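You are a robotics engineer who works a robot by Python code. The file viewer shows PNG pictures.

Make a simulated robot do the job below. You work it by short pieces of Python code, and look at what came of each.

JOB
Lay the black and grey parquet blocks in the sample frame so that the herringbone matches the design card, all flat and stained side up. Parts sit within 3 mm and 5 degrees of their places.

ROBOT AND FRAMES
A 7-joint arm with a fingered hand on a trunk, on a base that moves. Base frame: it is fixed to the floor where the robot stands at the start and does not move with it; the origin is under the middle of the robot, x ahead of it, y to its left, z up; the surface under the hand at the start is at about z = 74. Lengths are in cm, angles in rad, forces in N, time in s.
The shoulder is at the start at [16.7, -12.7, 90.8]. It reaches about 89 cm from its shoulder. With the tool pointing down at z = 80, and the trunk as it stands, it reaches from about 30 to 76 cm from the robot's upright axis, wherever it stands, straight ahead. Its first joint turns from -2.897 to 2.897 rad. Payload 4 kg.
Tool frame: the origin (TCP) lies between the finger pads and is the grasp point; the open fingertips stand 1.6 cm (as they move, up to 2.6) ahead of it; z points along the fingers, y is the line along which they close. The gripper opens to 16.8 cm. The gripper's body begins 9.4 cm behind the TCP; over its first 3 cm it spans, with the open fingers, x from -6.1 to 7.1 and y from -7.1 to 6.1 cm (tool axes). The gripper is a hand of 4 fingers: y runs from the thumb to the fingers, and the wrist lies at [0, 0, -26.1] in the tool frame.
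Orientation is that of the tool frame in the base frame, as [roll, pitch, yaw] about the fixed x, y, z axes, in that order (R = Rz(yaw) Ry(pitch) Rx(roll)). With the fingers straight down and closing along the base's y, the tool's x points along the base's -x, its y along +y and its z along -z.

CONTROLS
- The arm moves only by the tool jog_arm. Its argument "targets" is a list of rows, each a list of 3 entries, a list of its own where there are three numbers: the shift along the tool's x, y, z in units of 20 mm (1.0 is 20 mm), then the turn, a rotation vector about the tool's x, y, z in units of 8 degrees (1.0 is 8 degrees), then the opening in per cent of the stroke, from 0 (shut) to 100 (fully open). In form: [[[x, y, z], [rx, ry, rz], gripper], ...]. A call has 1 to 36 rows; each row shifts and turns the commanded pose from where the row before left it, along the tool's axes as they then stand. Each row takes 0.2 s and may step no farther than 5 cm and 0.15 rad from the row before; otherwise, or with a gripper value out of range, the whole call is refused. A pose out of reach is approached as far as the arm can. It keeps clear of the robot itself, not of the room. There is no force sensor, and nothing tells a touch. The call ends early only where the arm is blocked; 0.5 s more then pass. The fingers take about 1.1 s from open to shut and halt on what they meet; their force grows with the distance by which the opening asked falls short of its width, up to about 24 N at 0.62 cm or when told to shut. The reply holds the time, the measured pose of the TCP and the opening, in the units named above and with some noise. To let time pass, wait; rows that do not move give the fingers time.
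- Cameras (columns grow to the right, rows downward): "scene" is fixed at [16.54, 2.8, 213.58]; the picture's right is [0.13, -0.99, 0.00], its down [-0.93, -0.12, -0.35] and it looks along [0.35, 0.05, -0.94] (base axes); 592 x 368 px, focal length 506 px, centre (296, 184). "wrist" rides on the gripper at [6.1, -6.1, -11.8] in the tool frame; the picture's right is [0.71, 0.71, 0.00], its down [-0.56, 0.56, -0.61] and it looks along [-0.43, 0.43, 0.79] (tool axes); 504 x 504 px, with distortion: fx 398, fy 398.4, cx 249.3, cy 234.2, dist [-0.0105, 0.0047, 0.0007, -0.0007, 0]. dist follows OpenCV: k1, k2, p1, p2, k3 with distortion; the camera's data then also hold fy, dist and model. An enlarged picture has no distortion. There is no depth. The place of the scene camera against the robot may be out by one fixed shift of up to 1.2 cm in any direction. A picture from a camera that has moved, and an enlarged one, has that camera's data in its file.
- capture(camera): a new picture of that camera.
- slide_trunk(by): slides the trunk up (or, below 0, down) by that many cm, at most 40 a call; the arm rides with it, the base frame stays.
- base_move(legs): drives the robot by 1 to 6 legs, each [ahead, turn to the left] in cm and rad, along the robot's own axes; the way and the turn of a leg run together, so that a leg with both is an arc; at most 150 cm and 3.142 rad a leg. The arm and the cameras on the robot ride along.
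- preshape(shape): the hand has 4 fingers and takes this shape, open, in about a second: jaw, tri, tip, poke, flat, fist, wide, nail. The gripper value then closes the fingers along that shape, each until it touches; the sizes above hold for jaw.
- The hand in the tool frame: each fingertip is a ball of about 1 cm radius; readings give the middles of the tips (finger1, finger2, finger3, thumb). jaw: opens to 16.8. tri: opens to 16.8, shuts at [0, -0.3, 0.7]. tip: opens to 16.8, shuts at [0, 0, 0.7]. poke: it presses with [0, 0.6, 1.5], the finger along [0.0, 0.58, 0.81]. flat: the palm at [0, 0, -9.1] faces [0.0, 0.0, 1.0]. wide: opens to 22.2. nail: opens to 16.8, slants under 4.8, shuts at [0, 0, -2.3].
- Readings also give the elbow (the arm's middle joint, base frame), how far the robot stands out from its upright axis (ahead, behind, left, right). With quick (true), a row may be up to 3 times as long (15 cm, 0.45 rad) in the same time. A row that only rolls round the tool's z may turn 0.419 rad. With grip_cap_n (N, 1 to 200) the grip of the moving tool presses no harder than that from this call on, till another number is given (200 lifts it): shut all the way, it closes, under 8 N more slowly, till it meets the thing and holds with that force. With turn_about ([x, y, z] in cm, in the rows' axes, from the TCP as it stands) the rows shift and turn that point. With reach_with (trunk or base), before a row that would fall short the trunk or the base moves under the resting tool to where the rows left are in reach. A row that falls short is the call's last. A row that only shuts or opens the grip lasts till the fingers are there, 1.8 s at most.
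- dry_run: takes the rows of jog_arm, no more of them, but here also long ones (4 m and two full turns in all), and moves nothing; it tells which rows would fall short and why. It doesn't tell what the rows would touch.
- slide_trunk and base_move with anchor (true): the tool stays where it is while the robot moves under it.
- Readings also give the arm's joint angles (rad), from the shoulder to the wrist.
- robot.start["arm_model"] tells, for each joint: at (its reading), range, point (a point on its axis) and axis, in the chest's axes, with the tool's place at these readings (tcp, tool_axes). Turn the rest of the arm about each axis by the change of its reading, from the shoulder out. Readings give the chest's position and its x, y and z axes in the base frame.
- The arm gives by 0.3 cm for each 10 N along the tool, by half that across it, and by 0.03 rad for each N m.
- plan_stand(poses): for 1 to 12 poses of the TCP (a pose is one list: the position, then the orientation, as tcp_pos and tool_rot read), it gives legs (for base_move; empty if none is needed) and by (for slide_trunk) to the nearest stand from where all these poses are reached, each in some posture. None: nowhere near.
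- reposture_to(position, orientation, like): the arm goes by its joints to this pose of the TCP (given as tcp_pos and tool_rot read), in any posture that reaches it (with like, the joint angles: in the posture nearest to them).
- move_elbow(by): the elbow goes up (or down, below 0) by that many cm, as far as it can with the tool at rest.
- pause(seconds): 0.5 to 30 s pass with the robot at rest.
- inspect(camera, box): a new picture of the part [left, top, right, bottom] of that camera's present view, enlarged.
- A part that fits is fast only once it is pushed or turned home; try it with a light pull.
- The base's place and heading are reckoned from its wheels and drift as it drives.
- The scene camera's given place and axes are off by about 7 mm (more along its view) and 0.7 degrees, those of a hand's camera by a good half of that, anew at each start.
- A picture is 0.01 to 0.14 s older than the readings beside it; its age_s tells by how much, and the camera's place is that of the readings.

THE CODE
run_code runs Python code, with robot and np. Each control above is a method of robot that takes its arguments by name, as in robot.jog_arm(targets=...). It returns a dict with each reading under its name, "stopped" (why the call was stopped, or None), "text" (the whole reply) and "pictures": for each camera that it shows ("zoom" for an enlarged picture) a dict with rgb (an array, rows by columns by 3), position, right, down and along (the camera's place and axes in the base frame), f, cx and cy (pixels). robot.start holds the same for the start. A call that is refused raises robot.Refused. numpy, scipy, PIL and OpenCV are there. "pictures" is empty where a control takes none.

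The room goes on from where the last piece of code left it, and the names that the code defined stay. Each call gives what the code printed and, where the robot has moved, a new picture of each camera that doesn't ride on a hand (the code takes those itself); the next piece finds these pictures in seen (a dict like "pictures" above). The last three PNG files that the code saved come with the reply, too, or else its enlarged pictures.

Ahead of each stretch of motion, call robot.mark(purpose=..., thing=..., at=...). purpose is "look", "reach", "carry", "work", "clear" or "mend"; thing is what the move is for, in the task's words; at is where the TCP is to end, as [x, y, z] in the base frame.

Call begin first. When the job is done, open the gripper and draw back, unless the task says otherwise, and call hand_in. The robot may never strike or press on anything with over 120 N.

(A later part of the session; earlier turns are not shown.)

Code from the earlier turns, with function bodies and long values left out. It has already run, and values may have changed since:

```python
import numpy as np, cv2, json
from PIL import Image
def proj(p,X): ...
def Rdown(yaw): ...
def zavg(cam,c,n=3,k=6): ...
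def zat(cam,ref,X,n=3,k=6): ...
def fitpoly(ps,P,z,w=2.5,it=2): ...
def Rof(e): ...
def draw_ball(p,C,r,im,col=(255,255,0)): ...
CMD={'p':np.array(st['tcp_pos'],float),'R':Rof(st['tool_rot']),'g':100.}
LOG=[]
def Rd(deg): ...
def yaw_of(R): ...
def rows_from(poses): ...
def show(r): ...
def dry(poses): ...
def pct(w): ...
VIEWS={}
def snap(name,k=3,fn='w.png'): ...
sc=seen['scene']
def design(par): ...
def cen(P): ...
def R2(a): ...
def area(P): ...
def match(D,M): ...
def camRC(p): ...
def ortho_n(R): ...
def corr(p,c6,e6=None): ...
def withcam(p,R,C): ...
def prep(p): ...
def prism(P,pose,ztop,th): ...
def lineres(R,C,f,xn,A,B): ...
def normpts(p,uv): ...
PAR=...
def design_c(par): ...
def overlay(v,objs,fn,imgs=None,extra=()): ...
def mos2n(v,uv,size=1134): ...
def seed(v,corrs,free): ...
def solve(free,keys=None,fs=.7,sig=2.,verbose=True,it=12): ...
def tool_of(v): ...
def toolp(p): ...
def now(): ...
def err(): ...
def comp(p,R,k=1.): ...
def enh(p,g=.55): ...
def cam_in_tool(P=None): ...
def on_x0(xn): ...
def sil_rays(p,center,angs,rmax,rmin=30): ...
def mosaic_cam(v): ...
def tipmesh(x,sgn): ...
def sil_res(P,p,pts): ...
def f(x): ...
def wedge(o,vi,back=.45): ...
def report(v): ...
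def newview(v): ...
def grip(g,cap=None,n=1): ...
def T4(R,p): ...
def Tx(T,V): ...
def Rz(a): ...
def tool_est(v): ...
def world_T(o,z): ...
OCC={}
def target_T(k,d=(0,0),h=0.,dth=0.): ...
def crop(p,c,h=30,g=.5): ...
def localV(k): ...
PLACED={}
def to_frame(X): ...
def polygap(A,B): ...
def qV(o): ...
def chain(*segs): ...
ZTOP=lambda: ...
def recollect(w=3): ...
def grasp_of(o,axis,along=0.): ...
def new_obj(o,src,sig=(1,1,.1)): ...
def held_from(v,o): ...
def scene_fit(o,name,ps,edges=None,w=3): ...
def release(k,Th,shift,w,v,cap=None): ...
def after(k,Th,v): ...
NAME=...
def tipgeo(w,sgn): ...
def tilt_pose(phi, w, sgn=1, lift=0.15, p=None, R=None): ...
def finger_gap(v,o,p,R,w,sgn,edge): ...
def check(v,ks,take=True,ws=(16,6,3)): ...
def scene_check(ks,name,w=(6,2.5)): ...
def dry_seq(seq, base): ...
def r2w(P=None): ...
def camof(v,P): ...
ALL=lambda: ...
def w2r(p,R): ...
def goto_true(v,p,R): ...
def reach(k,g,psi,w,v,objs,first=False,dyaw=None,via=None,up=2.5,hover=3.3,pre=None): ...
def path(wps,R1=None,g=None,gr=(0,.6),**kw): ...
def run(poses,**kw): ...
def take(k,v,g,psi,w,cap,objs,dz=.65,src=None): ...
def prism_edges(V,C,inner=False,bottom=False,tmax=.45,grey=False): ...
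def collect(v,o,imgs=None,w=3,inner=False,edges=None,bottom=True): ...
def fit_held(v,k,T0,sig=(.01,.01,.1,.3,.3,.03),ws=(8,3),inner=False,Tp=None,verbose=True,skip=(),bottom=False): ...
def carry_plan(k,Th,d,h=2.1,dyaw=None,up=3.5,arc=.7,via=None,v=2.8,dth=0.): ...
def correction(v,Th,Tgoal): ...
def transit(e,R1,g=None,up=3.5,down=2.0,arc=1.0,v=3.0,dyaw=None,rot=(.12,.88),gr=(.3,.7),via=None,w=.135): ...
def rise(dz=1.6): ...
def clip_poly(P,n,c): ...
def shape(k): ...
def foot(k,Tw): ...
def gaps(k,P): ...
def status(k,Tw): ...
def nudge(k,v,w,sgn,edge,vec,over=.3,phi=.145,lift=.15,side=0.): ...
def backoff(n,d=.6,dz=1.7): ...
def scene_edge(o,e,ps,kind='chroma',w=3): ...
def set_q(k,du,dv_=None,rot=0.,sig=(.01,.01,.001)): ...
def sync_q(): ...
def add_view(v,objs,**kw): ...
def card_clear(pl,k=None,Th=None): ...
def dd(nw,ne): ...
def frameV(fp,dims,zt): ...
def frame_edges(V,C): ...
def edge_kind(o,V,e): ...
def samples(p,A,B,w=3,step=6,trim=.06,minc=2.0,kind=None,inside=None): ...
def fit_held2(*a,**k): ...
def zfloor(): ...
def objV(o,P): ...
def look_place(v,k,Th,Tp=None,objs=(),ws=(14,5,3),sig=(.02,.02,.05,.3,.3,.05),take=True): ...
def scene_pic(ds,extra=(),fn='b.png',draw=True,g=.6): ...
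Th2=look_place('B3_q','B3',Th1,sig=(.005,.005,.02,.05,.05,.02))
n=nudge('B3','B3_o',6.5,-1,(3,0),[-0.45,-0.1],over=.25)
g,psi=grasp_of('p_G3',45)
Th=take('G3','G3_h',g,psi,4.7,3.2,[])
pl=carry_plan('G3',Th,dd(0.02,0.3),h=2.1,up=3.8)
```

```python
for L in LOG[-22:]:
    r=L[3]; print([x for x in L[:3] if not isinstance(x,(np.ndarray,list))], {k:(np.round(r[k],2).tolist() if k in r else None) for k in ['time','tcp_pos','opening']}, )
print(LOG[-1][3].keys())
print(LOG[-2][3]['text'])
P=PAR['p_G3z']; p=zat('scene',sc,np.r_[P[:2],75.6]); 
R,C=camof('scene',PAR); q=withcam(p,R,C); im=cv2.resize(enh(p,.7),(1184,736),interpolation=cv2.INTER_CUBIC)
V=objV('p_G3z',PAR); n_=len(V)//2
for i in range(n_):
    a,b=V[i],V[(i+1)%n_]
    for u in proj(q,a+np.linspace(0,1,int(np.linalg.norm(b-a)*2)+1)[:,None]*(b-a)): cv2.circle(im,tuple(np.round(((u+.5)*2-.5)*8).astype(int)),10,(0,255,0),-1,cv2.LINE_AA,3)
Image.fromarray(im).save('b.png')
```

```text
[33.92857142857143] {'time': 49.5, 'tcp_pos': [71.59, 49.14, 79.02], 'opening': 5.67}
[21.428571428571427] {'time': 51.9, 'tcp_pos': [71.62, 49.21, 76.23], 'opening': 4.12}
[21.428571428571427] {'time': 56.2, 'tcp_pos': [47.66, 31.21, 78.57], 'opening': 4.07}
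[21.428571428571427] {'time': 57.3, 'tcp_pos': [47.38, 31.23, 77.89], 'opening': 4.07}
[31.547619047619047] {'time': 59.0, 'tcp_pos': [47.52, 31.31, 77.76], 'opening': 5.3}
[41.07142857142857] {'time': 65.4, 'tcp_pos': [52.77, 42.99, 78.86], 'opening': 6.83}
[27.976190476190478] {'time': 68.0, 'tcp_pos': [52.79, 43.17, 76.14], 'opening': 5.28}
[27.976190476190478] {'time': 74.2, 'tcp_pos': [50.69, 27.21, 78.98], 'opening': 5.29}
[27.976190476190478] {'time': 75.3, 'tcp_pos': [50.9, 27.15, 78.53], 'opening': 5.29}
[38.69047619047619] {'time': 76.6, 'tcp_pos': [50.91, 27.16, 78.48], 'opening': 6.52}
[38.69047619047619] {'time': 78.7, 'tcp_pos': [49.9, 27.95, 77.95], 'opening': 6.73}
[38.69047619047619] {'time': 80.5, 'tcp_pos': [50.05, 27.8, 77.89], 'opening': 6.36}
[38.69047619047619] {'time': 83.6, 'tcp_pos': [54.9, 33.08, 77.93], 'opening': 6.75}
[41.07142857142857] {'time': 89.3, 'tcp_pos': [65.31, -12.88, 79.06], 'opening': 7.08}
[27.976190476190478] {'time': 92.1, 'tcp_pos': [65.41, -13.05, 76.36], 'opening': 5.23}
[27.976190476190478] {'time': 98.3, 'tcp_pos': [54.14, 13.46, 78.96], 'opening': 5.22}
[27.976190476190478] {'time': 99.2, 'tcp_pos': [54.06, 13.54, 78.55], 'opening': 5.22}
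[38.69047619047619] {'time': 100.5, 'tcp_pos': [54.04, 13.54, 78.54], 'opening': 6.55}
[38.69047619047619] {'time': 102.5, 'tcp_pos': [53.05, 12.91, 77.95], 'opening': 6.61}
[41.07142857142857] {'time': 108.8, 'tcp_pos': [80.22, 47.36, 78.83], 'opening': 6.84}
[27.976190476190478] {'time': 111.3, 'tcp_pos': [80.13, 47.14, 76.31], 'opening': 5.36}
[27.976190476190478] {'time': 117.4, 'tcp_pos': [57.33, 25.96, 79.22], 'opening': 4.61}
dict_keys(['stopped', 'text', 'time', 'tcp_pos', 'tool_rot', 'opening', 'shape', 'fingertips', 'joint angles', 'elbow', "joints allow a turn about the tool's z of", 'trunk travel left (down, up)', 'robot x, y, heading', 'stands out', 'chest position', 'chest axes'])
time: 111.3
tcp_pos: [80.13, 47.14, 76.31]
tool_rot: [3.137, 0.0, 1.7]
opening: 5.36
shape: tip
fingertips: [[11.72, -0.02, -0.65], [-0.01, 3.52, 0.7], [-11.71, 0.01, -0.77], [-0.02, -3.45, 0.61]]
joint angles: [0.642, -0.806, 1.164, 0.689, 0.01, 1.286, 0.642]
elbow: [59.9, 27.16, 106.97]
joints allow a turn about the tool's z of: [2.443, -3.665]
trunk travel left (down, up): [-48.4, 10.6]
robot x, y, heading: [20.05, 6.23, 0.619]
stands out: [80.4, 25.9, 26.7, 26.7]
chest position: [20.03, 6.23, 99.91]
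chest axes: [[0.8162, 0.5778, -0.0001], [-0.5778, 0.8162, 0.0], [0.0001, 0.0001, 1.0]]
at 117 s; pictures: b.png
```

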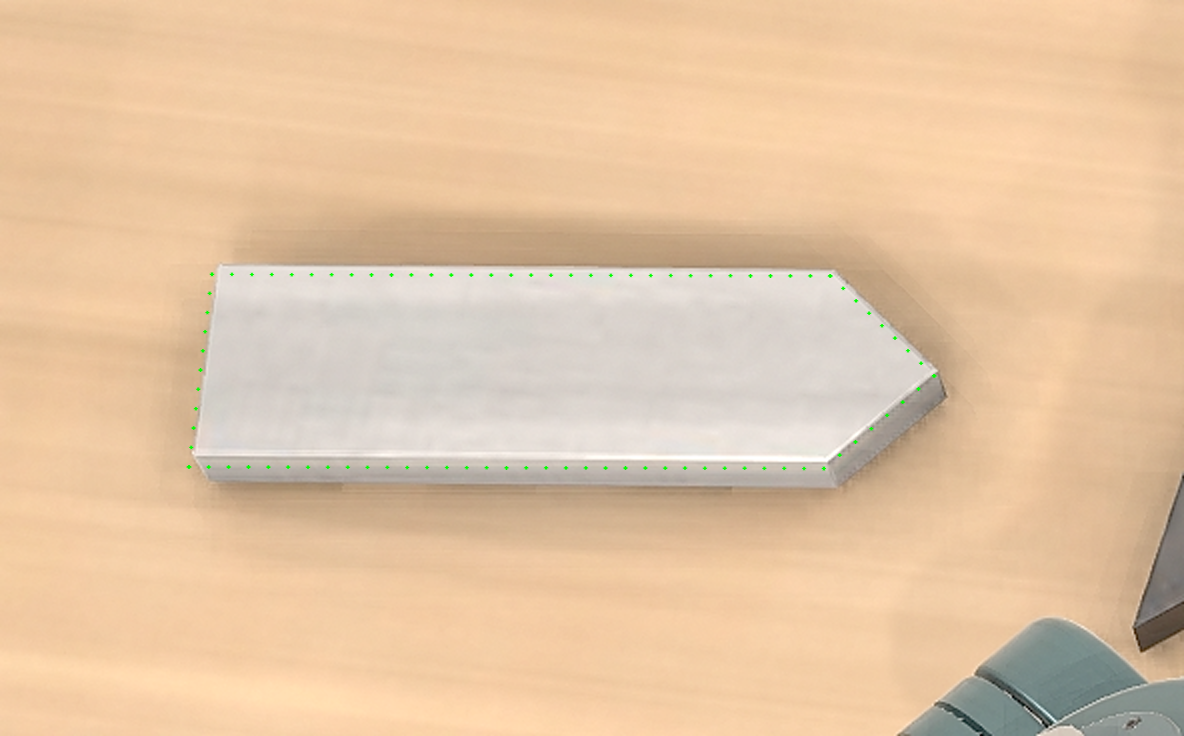

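```python
for L in LOG:
    r=L[3]
    if r['time'] in (68.0,74.2,75.3,92.1,98.3,99.2,111.3,51.9,56.2): print(r['time'],r['opening'],r['fingertips'],[ (x if not isinstance(x,np.ndarray) else np.round(x,2).tolist()) for x in L[:1]])
print('B3 held',Th2[:3,3])
for v,o in [('B3_c','p_B3z'),('G2_c','p_G2z'),('G1_c','p_G1z'),('G3_c','p_G3z')]:
    try: print(v,held_from(v,o)[:3,3], tool_est(v)[2,3]-ZTOP())
    except Exception as e: print(v,e)
print([k for k in VIEWS])
tl=[]
for v in ['G2_c','B3_c','G3_c']:
    if v in VIEWS:
        big=np.vstack([np.hstack([np.asarray(VIEWS[v]['tiles'][j*3+i]['rgb']) for i in range(3)]) for j in range(3)]); s=big.shape[0]/1134
        tl.append(cv2.resize(big[int(200*s):int(760*s),int(100*s):int(860*s)],(760,560)))
Image.fromarray(np.vstack(tl)).save('b.png')
```

```text
51.9 4.12 [[11.81, 0.05, -0.71], [0.11, 3.14, 0.71], [-11.84, 0.02, -0.68], [0.15, -2.73, 0.65]] [[71.69, 49.3, 76.28]]
56.2 4.07 [[10.94, 0.0, -0.21], [0.11, 3.14, 0.71], [-10.92, 0.01, -0.11], [0.15, -2.73, 0.65]] [[47.62, 31.22, 78.45]]
68.0 5.28 [[11.82, 0.04, -0.72], [-0.01, 3.46, 0.64], [-11.82, 0.01, -0.66], [0.01, -3.43, 0.61]] [[52.84, 43.21, 76.35]]
74.2 5.29 [[11.38, 0.03, -0.31], [-0.01, 3.46, 0.64], [-10.9, -0.09, -0.19], [0.01, -3.43, 0.61]] [[50.82, 27.19, 78.95]]
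75.3 5.29 [[11.38, 0.03, -0.31], [-0.01, 3.46, 0.64], [-10.9, -0.09, -0.19], [0.01, -3.43, 0.61]] [[50.81, 27.19, 78.57]]
92.1 5.23 [[11.83, 0.0, -0.69], [0.04, 3.49, 0.7], [-11.83, 0.04, -0.72], [0.04, -3.44, 0.5]] [[65.17, -13.0, 76.23]]
98.3 5.22 [[11.16, 0.02, -0.23], [0.04, 3.49, 0.7], [-11.01, -0.06, -0.23], [0.02, -3.51, 0.66]] [[54.03, 13.45, 79.0]]
99.2 5.22 [[11.16, 0.02, -0.23], [0.04, 3.49, 0.7], [-11.01, -0.06, -0.23], [0.02, -3.51, 0.66]] [[53.86, 13.4, 78.63]]
111.3 5.36 [[11.72, -0.02, -0.65], [-0.01, 3.52, 0.7], [-11.71, 0.01, -0.77], [-0.02, -3.45, 0.61]] [[80.15, 47.15, 76.37]]
B3 held [-0.021 -0.125  2.162]
B3_c [ 0.016 -0.14   2.128] 0.6282533580688181
G2_c [-0.027  0.274  2.123] 0.6233966001387472
G1_c [-0.593  0.581  2.078] 0.5770411561247073
G3_c [ 0.079 -0.016  2.248] 0.7485132240923207
['v0', 'B5_pre', 'B5_at', 'B5_h', 'B5_g', 'B5_c', 'B5_p', 'B5_q', 'B5_r', 'B5_o', 'B4_h', 'B4_c', 'B4_d', 'B4_e', 'B4_p', 'B4_q', 'B4_r', 'B4_o', 'B4_n', 'S2', 'G1_x', 'G1_h', 'G1_c', 'G1_p', 'G1_q', 'G1_o', 'G2_h', 'G2_c', 'G2_p', 'G2_q', 'G2_o', 'G2_n', 'G1_n', 'G2_m', 'B3_h', 'B3_c', 'B3_p', 'B3_q', 'B3_o', 'B3_n', 'G3_h', 'G3_c', 'G3_p']
at 117 s; pictures: b.png
```

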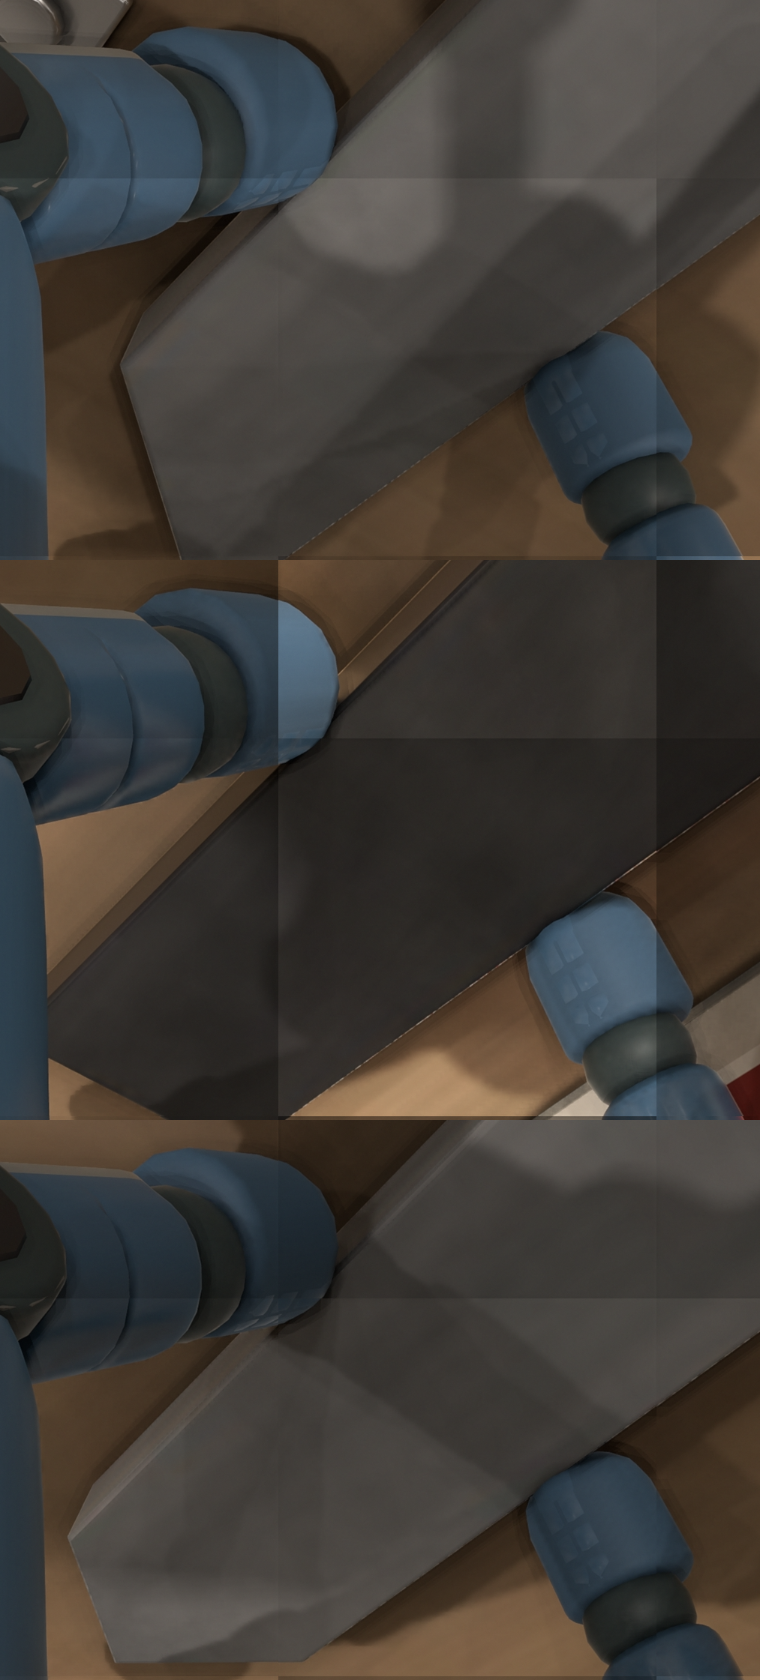

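```python
new_obj('p_G3r',PAR['p_G3z']+[.2,-.05,-.008],(.4,.4,.05))
g,psi=grasp_of('p_G3r',45)
p,R=w2r([g[0],g[1],ZTOP()+2.6],Rd(psi)); robot.mark(purpose='mend',thing=NAME['G3'],at=(p-[0,0,2.1]).tolist())
pl=transit(p,R,pct(6.9),up=1.5,down=1.5,arc=.6,rot=(.05,.9)); dry(pl)
run(pl); snap('G3_h2',fn=None); add_view('G3_h2',['p_G3r'],ws=(14,5,3),verbose=1); overlay('G3_h2',['p_G3r'],'a.png'); print(tool_est('G3_h2')[2,3]-ZTOP())
```

```text
24 every row is in reach
fingertips at the last pose, as now bent (base frame): [[78.9, 59.5, 79.4], [83.7, 47.6, 77.7], [81.9, 34.9, 79.5], [77.1, 46.8, 77.5]]
t 122.4 tcp [80.29, 47.18, 78.33] rot [-3.142, 0.004, 1.694] open 6.91 stop None
  cmd [80.361 47.144 78.247] err [-0.071  0.036  0.083] rerr [-0.004 -0.001  0.004] q [0.625, -0.782, 1.133, 0.667, 0.012, 1.342, 0.639]
  tips [[12.46, -0.03, -1.16], [-0.03, 4.39, 0.64], [-12.36, 0.05, -1.24], [0.06, -4.39, 0.75]] chest [20.19, 6.19, 99.47] base [20.05, 6.23, 0.619]
G3_h2 e [-0.0021, -0.0011, 0.0002, -0.0128, 0.0749, 0.071]
  p_G3r [81.192, 46.768, -2.247] 0-1:36/-0.0 1-2:40/0.1 2-3:40/-0.0 8-9:40/0.1 4-0:28/-0.0
2.6388103660744946
at 122 s; pictures: scene, a.png
```

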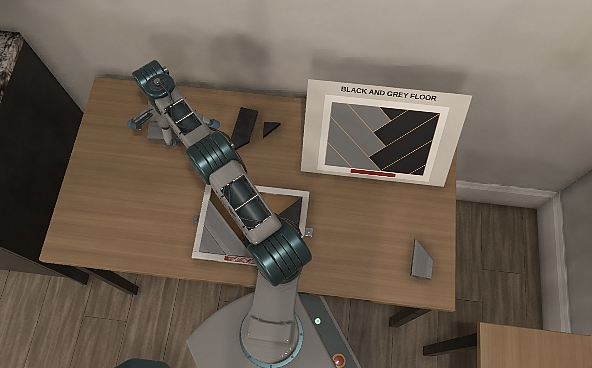

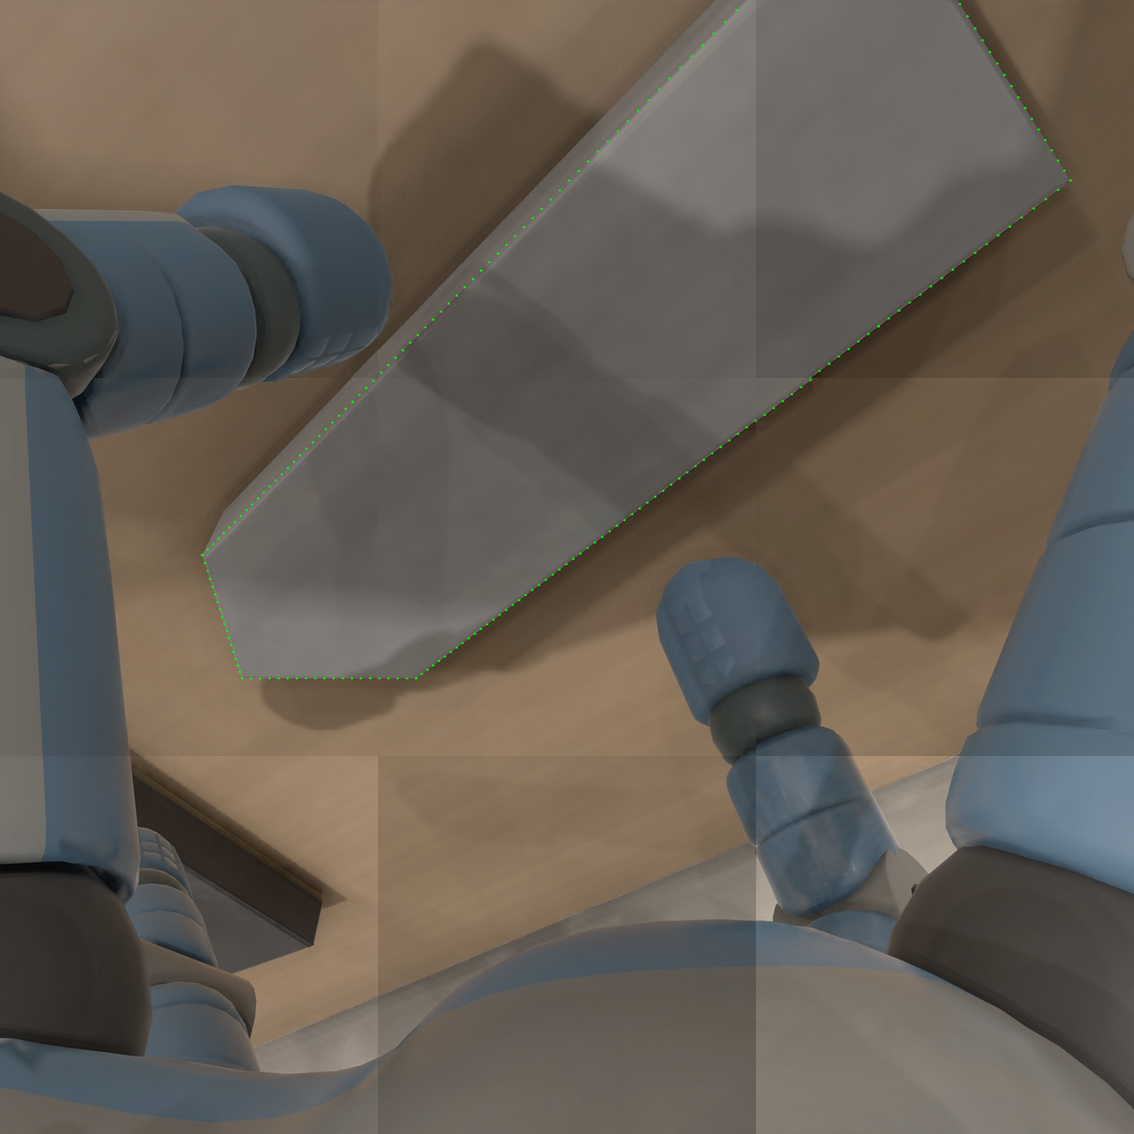

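```python
g,psi=grasp_of('p_G3r',45)
Th=take('G3','G3_h2',g,psi,4.7,4.5,[],dz=.53,src='p_G3r')
```

```text
[ 0.113  0.037 -2.109]
t 124.8 tcp [80.51, 47.1, 76.16] rot [-3.141, 0.004, 1.684] open 5.18 stop None
  cmd [80.474 47.181 76.138] err [ 0.036 -0.081  0.022] rerr [-0.004  0.    -0.002] q [0.625, -0.78, 1.168, 0.679, 0.012, 1.297, 0.644]
  tips [[11.84, 0.03, -0.76], [0.01, 3.55, 0.56], [-11.83, 0.07, -0.71], [0.05, -3.35, 0.58]] chest [20.19, 6.2, 99.46] base [20.05, 6.23, 0.619]
G3_c e [-0.0008, -0.0007, 0.0004, -0.0505, 0.028, -0.1001]
  p_G3z [81.252, 46.773, -2.248] 1-2:40/0.0 2-3:40/0.0 8-9:40/0.1 4-0:29/-0.1
[0.089 0.04  1.96 ] moved [ 0.062  0.007 -0.001]
at 125 s; pictures: scene, a.png
```

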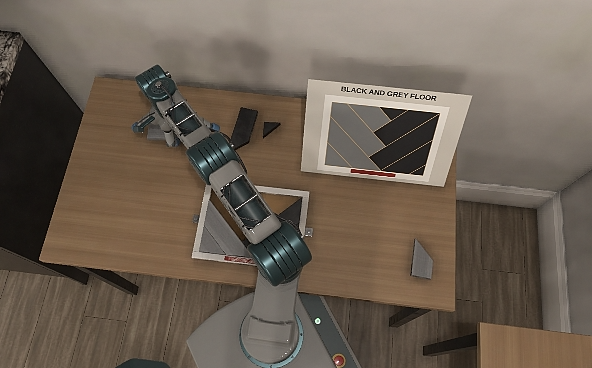

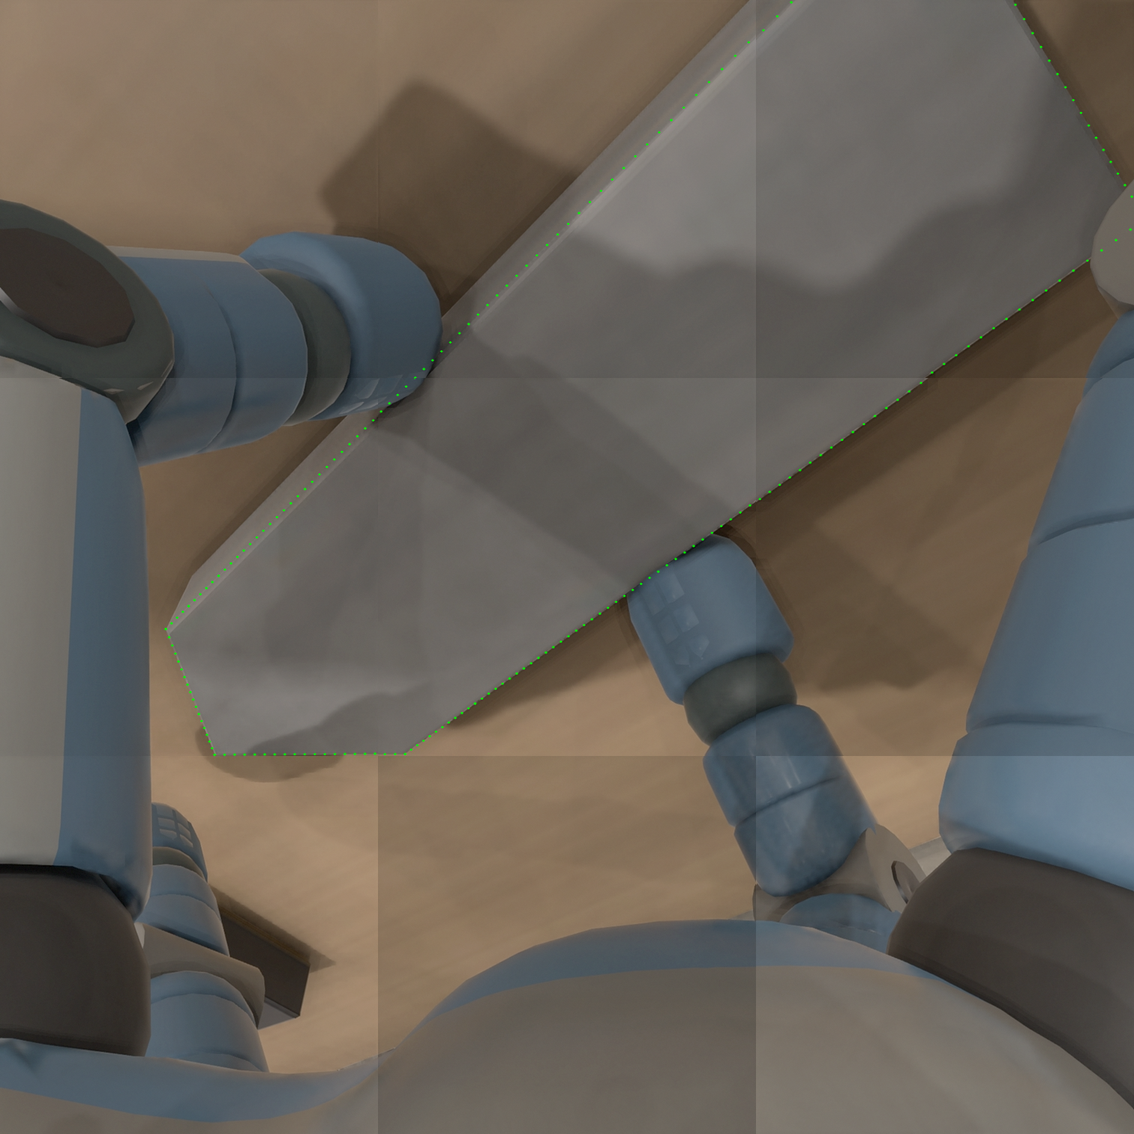

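```python
for L in LOG[:22]:
    r=L[3]; print(r['time'],round(L[2]*.168,2),r['opening'],r['fingertips'])
c=CMD['p'].copy(); R=CMD['R'].copy(); g_=CMD['g']
Tt=target_T('G3',dd(.02,.3),2.1)@np.linalg.inv(Th); e,R1=w2r(Tt[:3,3],Rd(yaw_of(Tt[:3,:3])))
robot.mark(purpose='carry',thing=NAME['G3'],at=(e-[0,0,.6]).tolist())
run([(c+[0,0,.3],R,g_),(c+[0,0,1.0],R,g_)],grip_cap_n=3.8)
snap('G3_l',fn=None); newview('G3_l'); Th1=fit_held('G3_l','G3',Th,sig=(.05,.05,.05,.3,.3,.3),ws=(14,5,3))
overlay('G3_l',[],'a.png',extra=[Tx(tool_est('G3_l')@Th1,localV('G3'))])
```

```text
5.0 4.6 4.62 [[12.44, 0.06, -1.31], [-0.04, 3.24, 0.69], [-12.4, -0.09, -1.26], [0.02, -3.3, 0.59]]
6.7 3.8 3.94 [[12.44, 0.06, -1.31], [-0.08, 2.73, 0.77], [-12.4, -0.09, -1.26], [0.09, -2.49, 0.36]]
8.8 3.8 3.9 [[12.44, 0.06, -1.31], [-0.08, 2.73, 0.77], [-12.4, -0.09, -1.26], [-0.02, -2.83, 0.58]]
10.1 3.8 3.9 [[12.44, 0.06, -1.31], [-0.08, 2.73, 0.77], [-12.4, -0.09, -1.26], [-0.02, -2.83, 0.58]]
11.8 0.0 1.59 [[11.5, -0.03, -0.53], [-0.03, 1.64, 0.71], [-11.46, 0.04, -0.59], [0.01, -1.9, 0.56]]
16.9 0.0 1.59 [[9.8, -0.08, 0.43], [0.06, 1.56, 0.65], [-9.95, -0.05, 0.56], [-0.07, -1.8, 0.57]]
17.6 0.0 1.59 [[9.8, -0.08, 0.43], [0.06, 1.56, 0.65], [-9.95, -0.05, 0.56], [-0.07, -1.8, 0.57]]
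18.5 0.0 1.59 [[9.8, -0.08, 0.43], [0.06, 1.56, 0.65], [-9.95, -0.05, 0.56], [-0.07, -1.8, 0.57]]
20.2 2.7 2.78 [[12.09, -0.01, -0.95], [0.09, 2.3, 0.63], [-12.07, 0.02, -1.01], [-0.02, -2.28, 0.58]]
23.0 7.2 7.25 [[12.39, 0.03, -1.33], [-0.01, 4.58, 0.72], [-12.37, -0.07, -1.3], [0.03, -4.46, 0.51]]
25.7 4.8 4.77 [[11.7, 0.03, -0.63], [0.0, 2.49, 0.33], [-11.7, -0.05, -0.63], [-0.03, -2.91, 0.39]]
27.9 7.0 6.9 [[12.41, 0.09, -1.34], [0.04, 4.44, 0.68], [-12.38, -0.01, -1.18], [-0.05, -4.51, 0.66]]
29.2 4.9 5.14 [[11.3, 0.01, -0.44], [-0.02, 3.62, 0.56], [-11.24, -0.02, -0.37], [0.0, -3.26, 0.59]]
32.9 4.9 5.14 [[9.73, -0.01, 0.45], [-0.02, 3.62, 0.56], [-9.74, -0.04, 0.49], [-0.06, -3.23, 0.56]]
33.9 4.9 5.18 [[9.73, -0.01, 0.45], [-0.02, 3.62, 0.56], [-9.74, -0.04, 0.49], [-0.06, -3.23, 0.56]]
35.0 4.9 5.18 [[9.73, -0.01, 0.45], [-0.02, 3.62, 0.56], [-9.74, -0.04, 0.49], [-0.06, -3.23, 0.56]]
36.8 6.4 6.5 [[12.04, 0.05, -0.87], [0.05, 4.14, 0.69], [-12.15, -0.01, -1.05], [-0.02, -4.16, 0.63]]
38.9 6.4 6.54 [[12.37, -0.05, -1.34], [0.05, 4.31, 0.72], [-12.42, -0.06, -1.2], [-0.02, -4.16, 0.63]]
39.6 6.4 6.65 [[12.37, -0.05, -1.34], [0.0, 4.34, 0.67], [-12.42, -0.06, -1.2], [-0.02, -4.16, 0.63]]
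42.1 6.5 6.57 [[12.37, -0.05, -1.34], [0.01, 4.21, 0.69], [-12.42, -0.06, -1.2], [0.11, -4.16, 0.64]]
44.3 6.5 6.57 [[12.37, -0.05, -1.34], [0.01, 4.21, 0.69], [-12.42, -0.06, -1.2], [0.11, -4.16, 0.64]]
47.1 5.3 4.59 [[10.29, 0.0, 0.36], [-0.05, 2.12, 0.2], [-10.11, -0.03, 0.3], [0.01, -2.63, 0.26]]
t 125.7 tcp [80.63, 47.03, 77.08] rot [-3.141, 0.004, 1.684] open 5.14 stop None
  cmd [80.474 47.181 77.138] err [ 0.156 -0.151 -0.058] rerr [-0.004  0.    -0.002] q [0.616, -0.768, 1.15, 0.675, 0.012, 1.318, 0.641]
  tips [[10.92, 0.0, -0.17], [-0.04, 3.57, 0.68], [-10.89, -0.02, -0.18], [0.05, -3.4, 0.73]] chest [20.2, 6.2, 99.46] base [20.05, 6.23, 0.619]
held G3 d [0.0072, -0.0065, 0.0004, 0.0012, 0.0246, -0.0246] sd [0.006, 0.004, 0.001, 0.006, 0.003, 0.011] 1-2:60/0.0 2-3:46/-0.0 8-9:60/0.0 4-0:29/-0.0
at 126 s; pictures: scene, a.png
```

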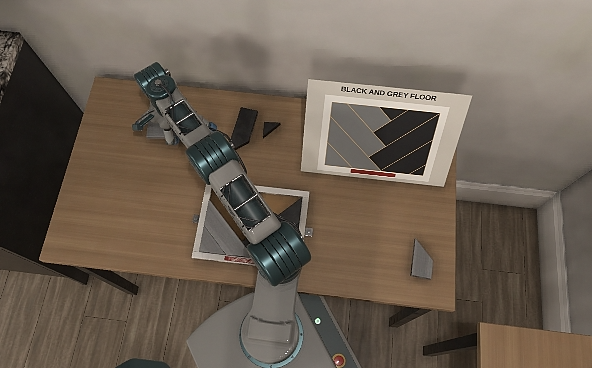

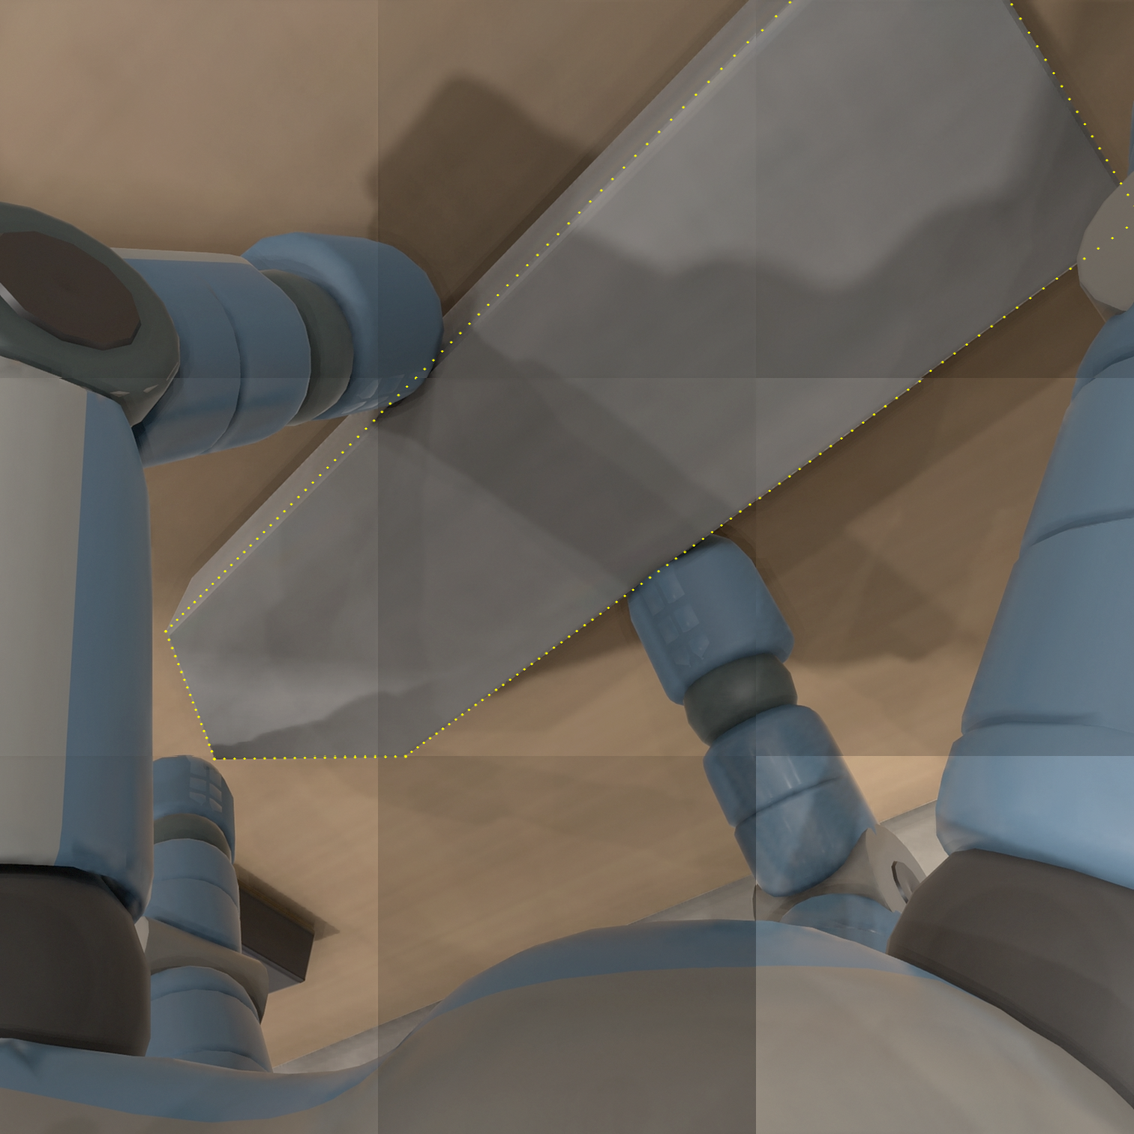

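```python
Th=Th1
Tt=target_T('G3',dd(.04,.3),2.15)@np.linalg.inv(Th); e,R1=w2r(Tt[:3,3],Rd(yaw_of(Tt[:3,:3])))
pl=transit(e,R1,up=2.8,down=1.6,arc=.7,v=2.8); dry(pl)
run(pl); Th1=look_place('G3_p2','G3',Th)
```

```text
26 every row is in reach
fingertips at the last pose, as now bent (base frame): [[49.8, 18.2, 79.1], [54.8, 28.4, 78.4], [65.0, 33.7, 79.1], [59.8, 23.5, 78.3]]
t 131.2 tcp [57.42, 26.02, 78.94] rot [-3.139, -0.001, -2.348] open 5.17 stop None
  cmd [57.296 25.953 78.998] err [ 0.124  0.067 -0.058] rerr [-0.003 -0.001  0.002] q [1.658, -1.948, 0.464, 1.824, 0.002, 0.855, -1.457]
  tips [[10.84, 0.02, -0.11], [-0.04, 3.57, 0.68], [-10.83, -0.03, -0.12], [0.05, -3.4, 0.73]] chest [20.1, 6.24, 99.26] base [20.05, 6.23, 0.619]
G3_p2 e [0.0016, -0.001, 0.0008, -0.0682, 0.02, -0.0517]
  F [55.034, 19.743, 0.001] 0-1:40/0.1 3-0:17/-0.1 15-12:40/0.1 17-18:15/-0.5
held G3 d [0.0072, -0.004, -0.0021, 0.0131, 0.0652, 0.0032] sd [0.015, 0.018, 0.01, 0.066, 0.164, 0.049] 1-2:12/-0.0 4-0:28/0.0
G3 offset [0.36, -0.111, 2.114] rot [0.011, -0.0078, -0.0021] underside [2.25, 2.22, 2.01, 1.99, 2.21] gaps {'N': -0.323, 'W': 0.159, 'G2': 0.393, 'B3': 0.306}
at 131 s; pictures: scene, a.png
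```

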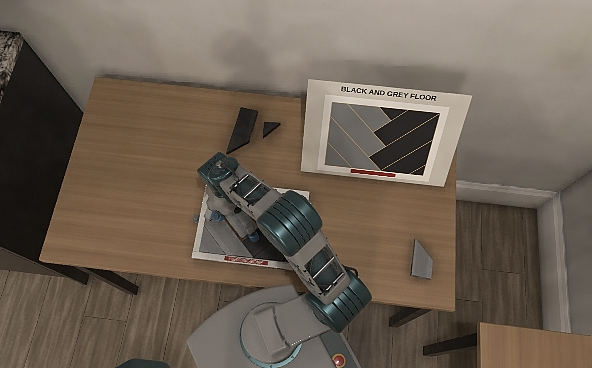

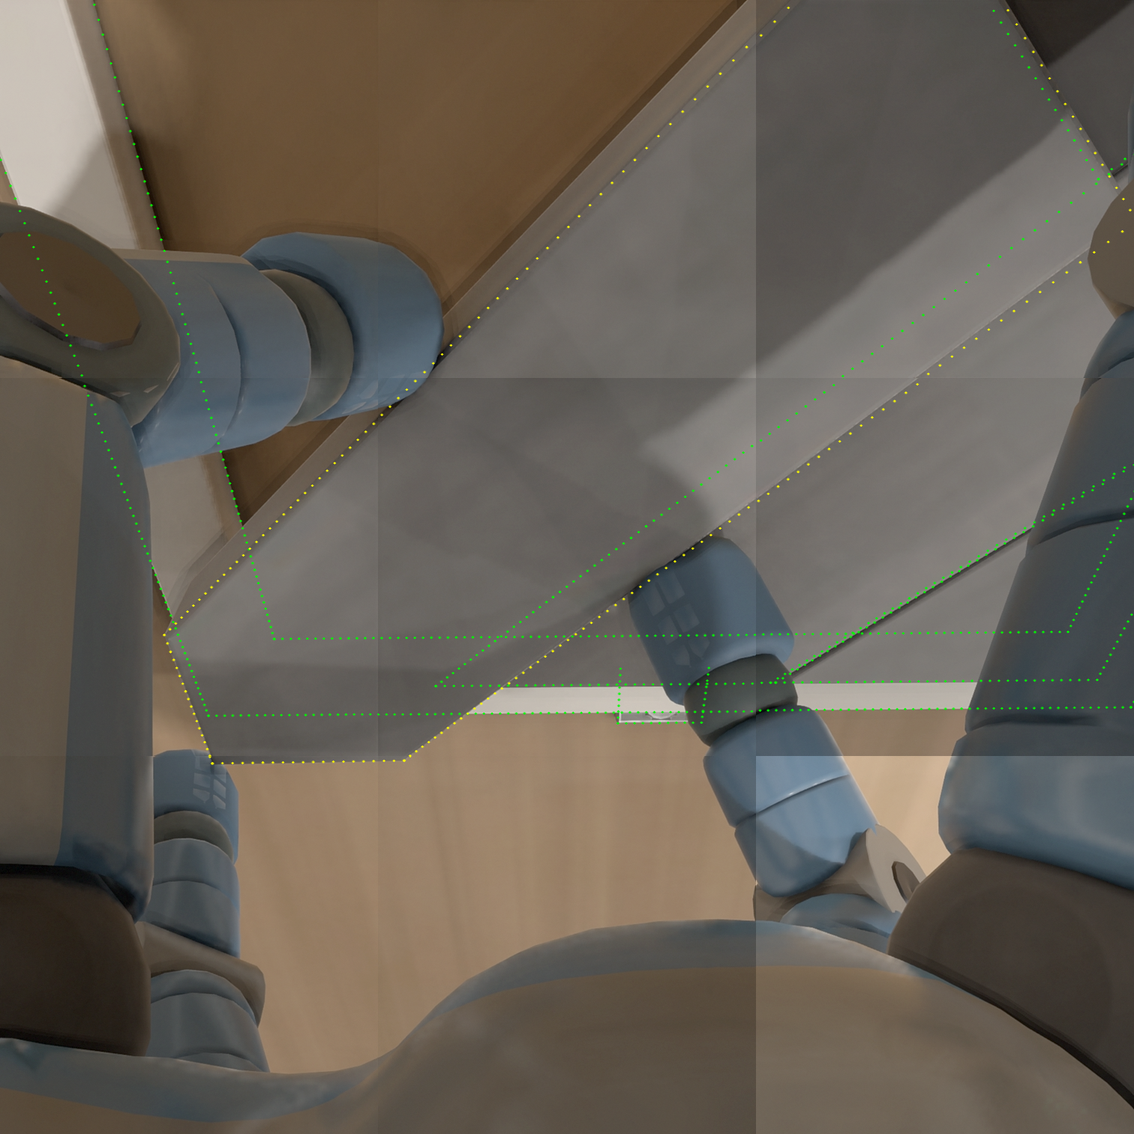

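```python
v='G3_p2'
Tb=fit_held2(v,'G3',Th,Tp=Th,sig=(.02,.02,.02,.1,.1,.05),ws=(8,4,3))
status('G3',tool_est(v)@Tb); status('G3',tool_est(v)@Th)
overlay(v,[],'a.png',extra=[Tx(tool_est(v)@Tb,localV('G3'))])
```

```text
held G3 d [0.0113, -0.0066, 0.0007, 0.0067, 0.0065, 0.0037] sd [0.01, 0.016, 0.005, 0.048, 0.067, 0.041] 1-2:29/0.0 4-0:27/0.0
G3 offset [0.354, -0.17, 2.114] rot [0.0151, -0.0105, 0.0008] underside [2.3, 2.25, 1.97, 1.95, 2.24] gaps {'N': -0.299, 'W': 0.207, 'G2': 0.43, 'B3': 0.264}
G3 offset [0.347, -0.176, 2.111] rot [0.0038, -0.0038, 0.0001] underside [2.16, 2.15, 2.06, 2.06, 2.15] gaps {'N': -0.295, 'W': 0.217, 'G2': 0.434, 'B3': 0.256}
at 131 s; pictures: a.png
```

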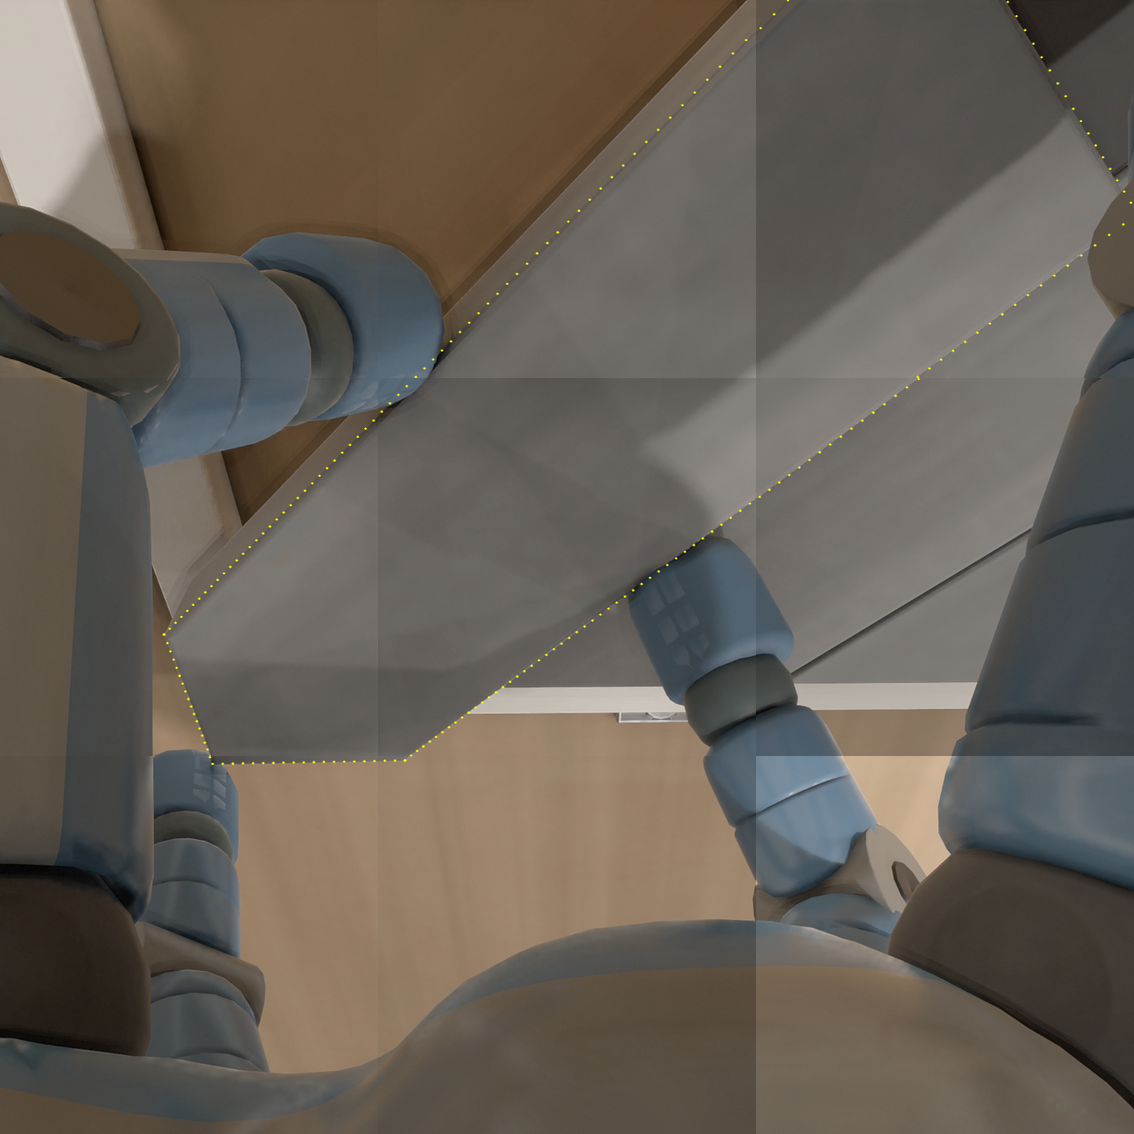

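```python
Th1=Tb
p,R=correction('G3_p2',Th1,target_T('G3',dd(0.02,0.3),1.68)); print(p-CMD['p'],yaw_of(R)-yaw_of(CMD['R']))
run(path([p],CMD['R'].copy(),v=.4))
v='G3_q'; snap(v,fn=None); newview(v)
OCC[v]={'held':lambda:Tx(tool_est('G3_q')@Th1,localV('G3'))}; OCC[v].update({o:qV(o) for o in PLACED.values()})
add_view(v,['F'],ws=(14,5,3),verbose=1); Th2=fit_held2(v,'G3',Th1,Tp=Th1,sig=(.01,.01,.01,.05,.05,.03),ws=(5,3))
status('G3',tool_est(v)@Th2); overlay(v,['F']+list(PLACED.values()),'a.png',extra=[Tx(tool_est(v)@Th2,localV('G3'))])
ps=scene_pic([(-3,1)],extra=[Tx(tool_est(v)@Th2,localV('G3'))])
```

```text
[-0.127 -0.03  -0.434] -0.044295365645979246
t 131.9 tcp [57.39, 25.94, 78.5] rot [-3.14, -0.002, -2.351] open 5.17 stop None
  cmd [57.169 25.923 78.563] err [ 0.221  0.017 -0.063] rerr [-0.003  0.    -0.001] q [1.658, -1.95, 0.471, 1.833, 0.002, 0.841, -1.456]
  tips [[10.84, 0.02, -0.11], [-0.04, 3.57, 0.68], [-10.83, -0.03, -0.12], [0.05, -3.4, 0.73]] chest [20.09, 6.24, 99.26] base [20.05, 6.23, 0.619]
G3_q e [0.0019, 0.0004, 0.0003, -0.0419, 0.1018, 0.0165]
  F [55.037, 19.746, 0.001] 0-1:40/0.1 15-12:29/0.0 17-18:17/-0.3
held G3 d [0.0007, -0.0001, 0.0, -0.0036, 0.0024, 0.0006] sd [0.007, 0.008, 0.005, 0.03, 0.044, 0.027] 1-2:16/0.0 4-0:26/-0.0
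G3 offset [0.3, -0.244, 1.661] rot [0.0165, -0.0105, -0.0004] underside [1.85, 1.81, 1.51, 1.48, 1.79] gaps {'N': -0.251, 'W': 0.287, 'G2': 0.453, 'B3': 0.176}
at 132 s; pictures: scene, a.png, b.png
```

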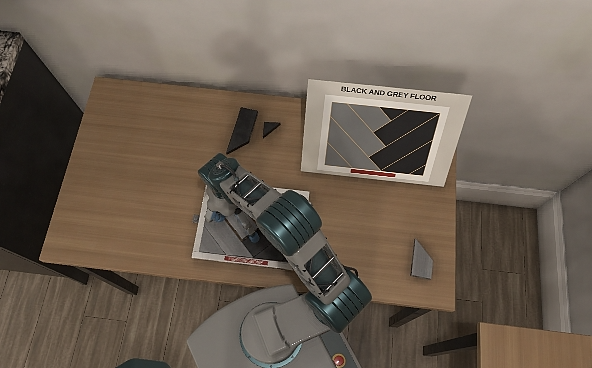

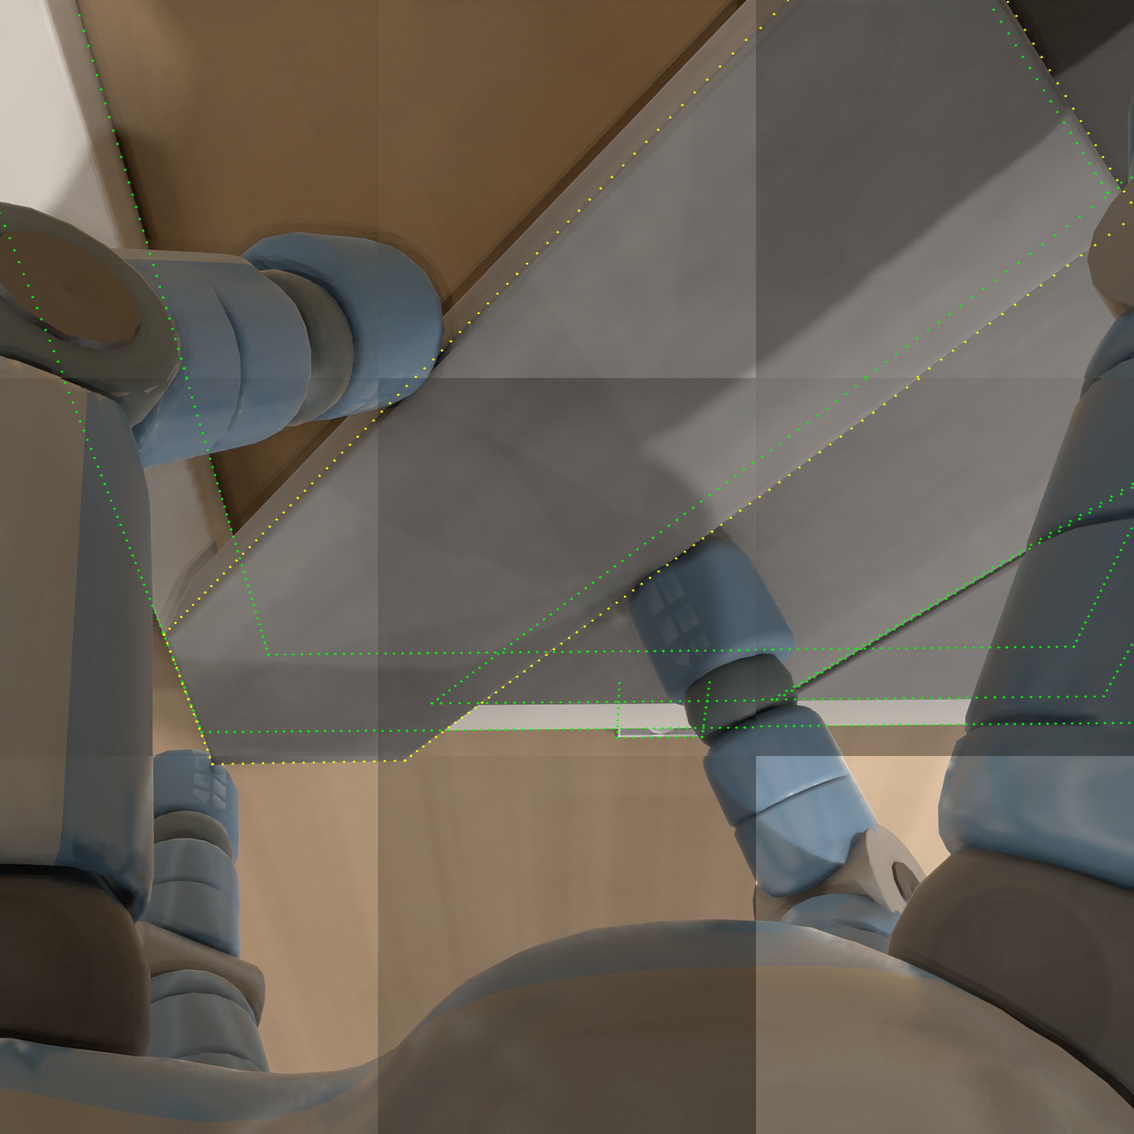

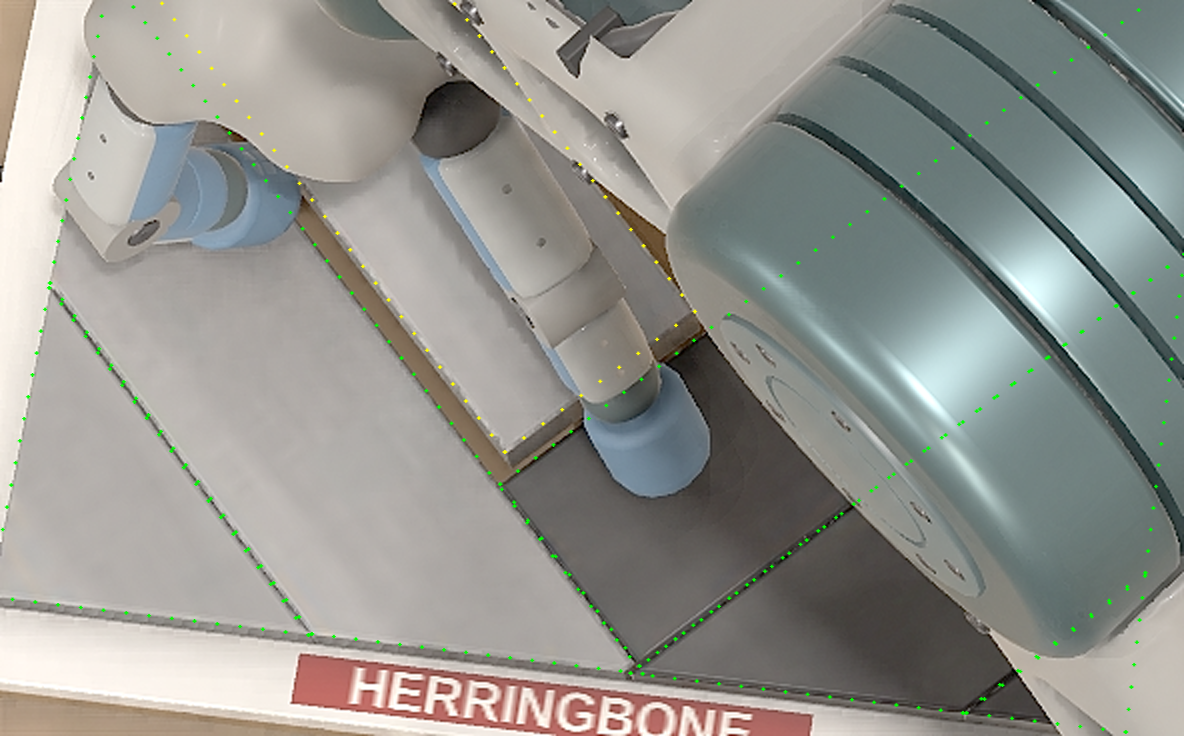

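```python
release('G3',Th2,[0,0,0],6.5,'G3_o')
ps=scene_pic([(-3,1)],draw=False)
```

```text
t 133.2 tcp [57.38, 25.94, 78.55] rot [-3.14, -0.002, -2.351] open 6.53 stop None
  cmd [57.169 25.923 78.563] err [ 0.211  0.017 -0.013] rerr [-0.003  0.    -0.001] q [1.658, -1.95, 0.469, 1.833, 0.002, 0.841, -1.456]
  tips [[12.24, -0.01, -1.17], [-0.09, 4.24, 0.61], [-12.31, 0.06, -1.2], [0.08, -4.17, 0.79]] chest [20.09, 6.24, 99.26] base [20.05, 6.23, 0.619]
hand says G3 offset [0.277, -0.266, 1.681] rot [0.0159, -0.0104, -0.0002] underside [1.87, 1.82, 1.53, 1.51, 1.81] gaps {'N': -0.226, 'W': 0.308, 'G2': 0.451, 'B3': 0.144}
G3_o e [0.0013, 0.0005, 0.0002, -0.0479, 0.0773, -0.0088]
  F [55.037, 19.75, 0.001] 0-1:40/0.1 3-0:40/0.0 15-12:40/0.0 17-18:18/-0.2
  q_G3 [57.639, 25.821, 0.022] 1-2:40/0.0 2-3:40/-0.0
G3 offset [0.071, -0.128, 0.0] rot [0.0, 0.0, 0.0206] underside [0.0, 0.0, 0.0, 0.0, 0.0] gaps {'N': 0.05, 'W': 0.022, 'G2': 0.059, 'B3': 0.041}
at 133 s; pictures: scene, a.png, b.png
```

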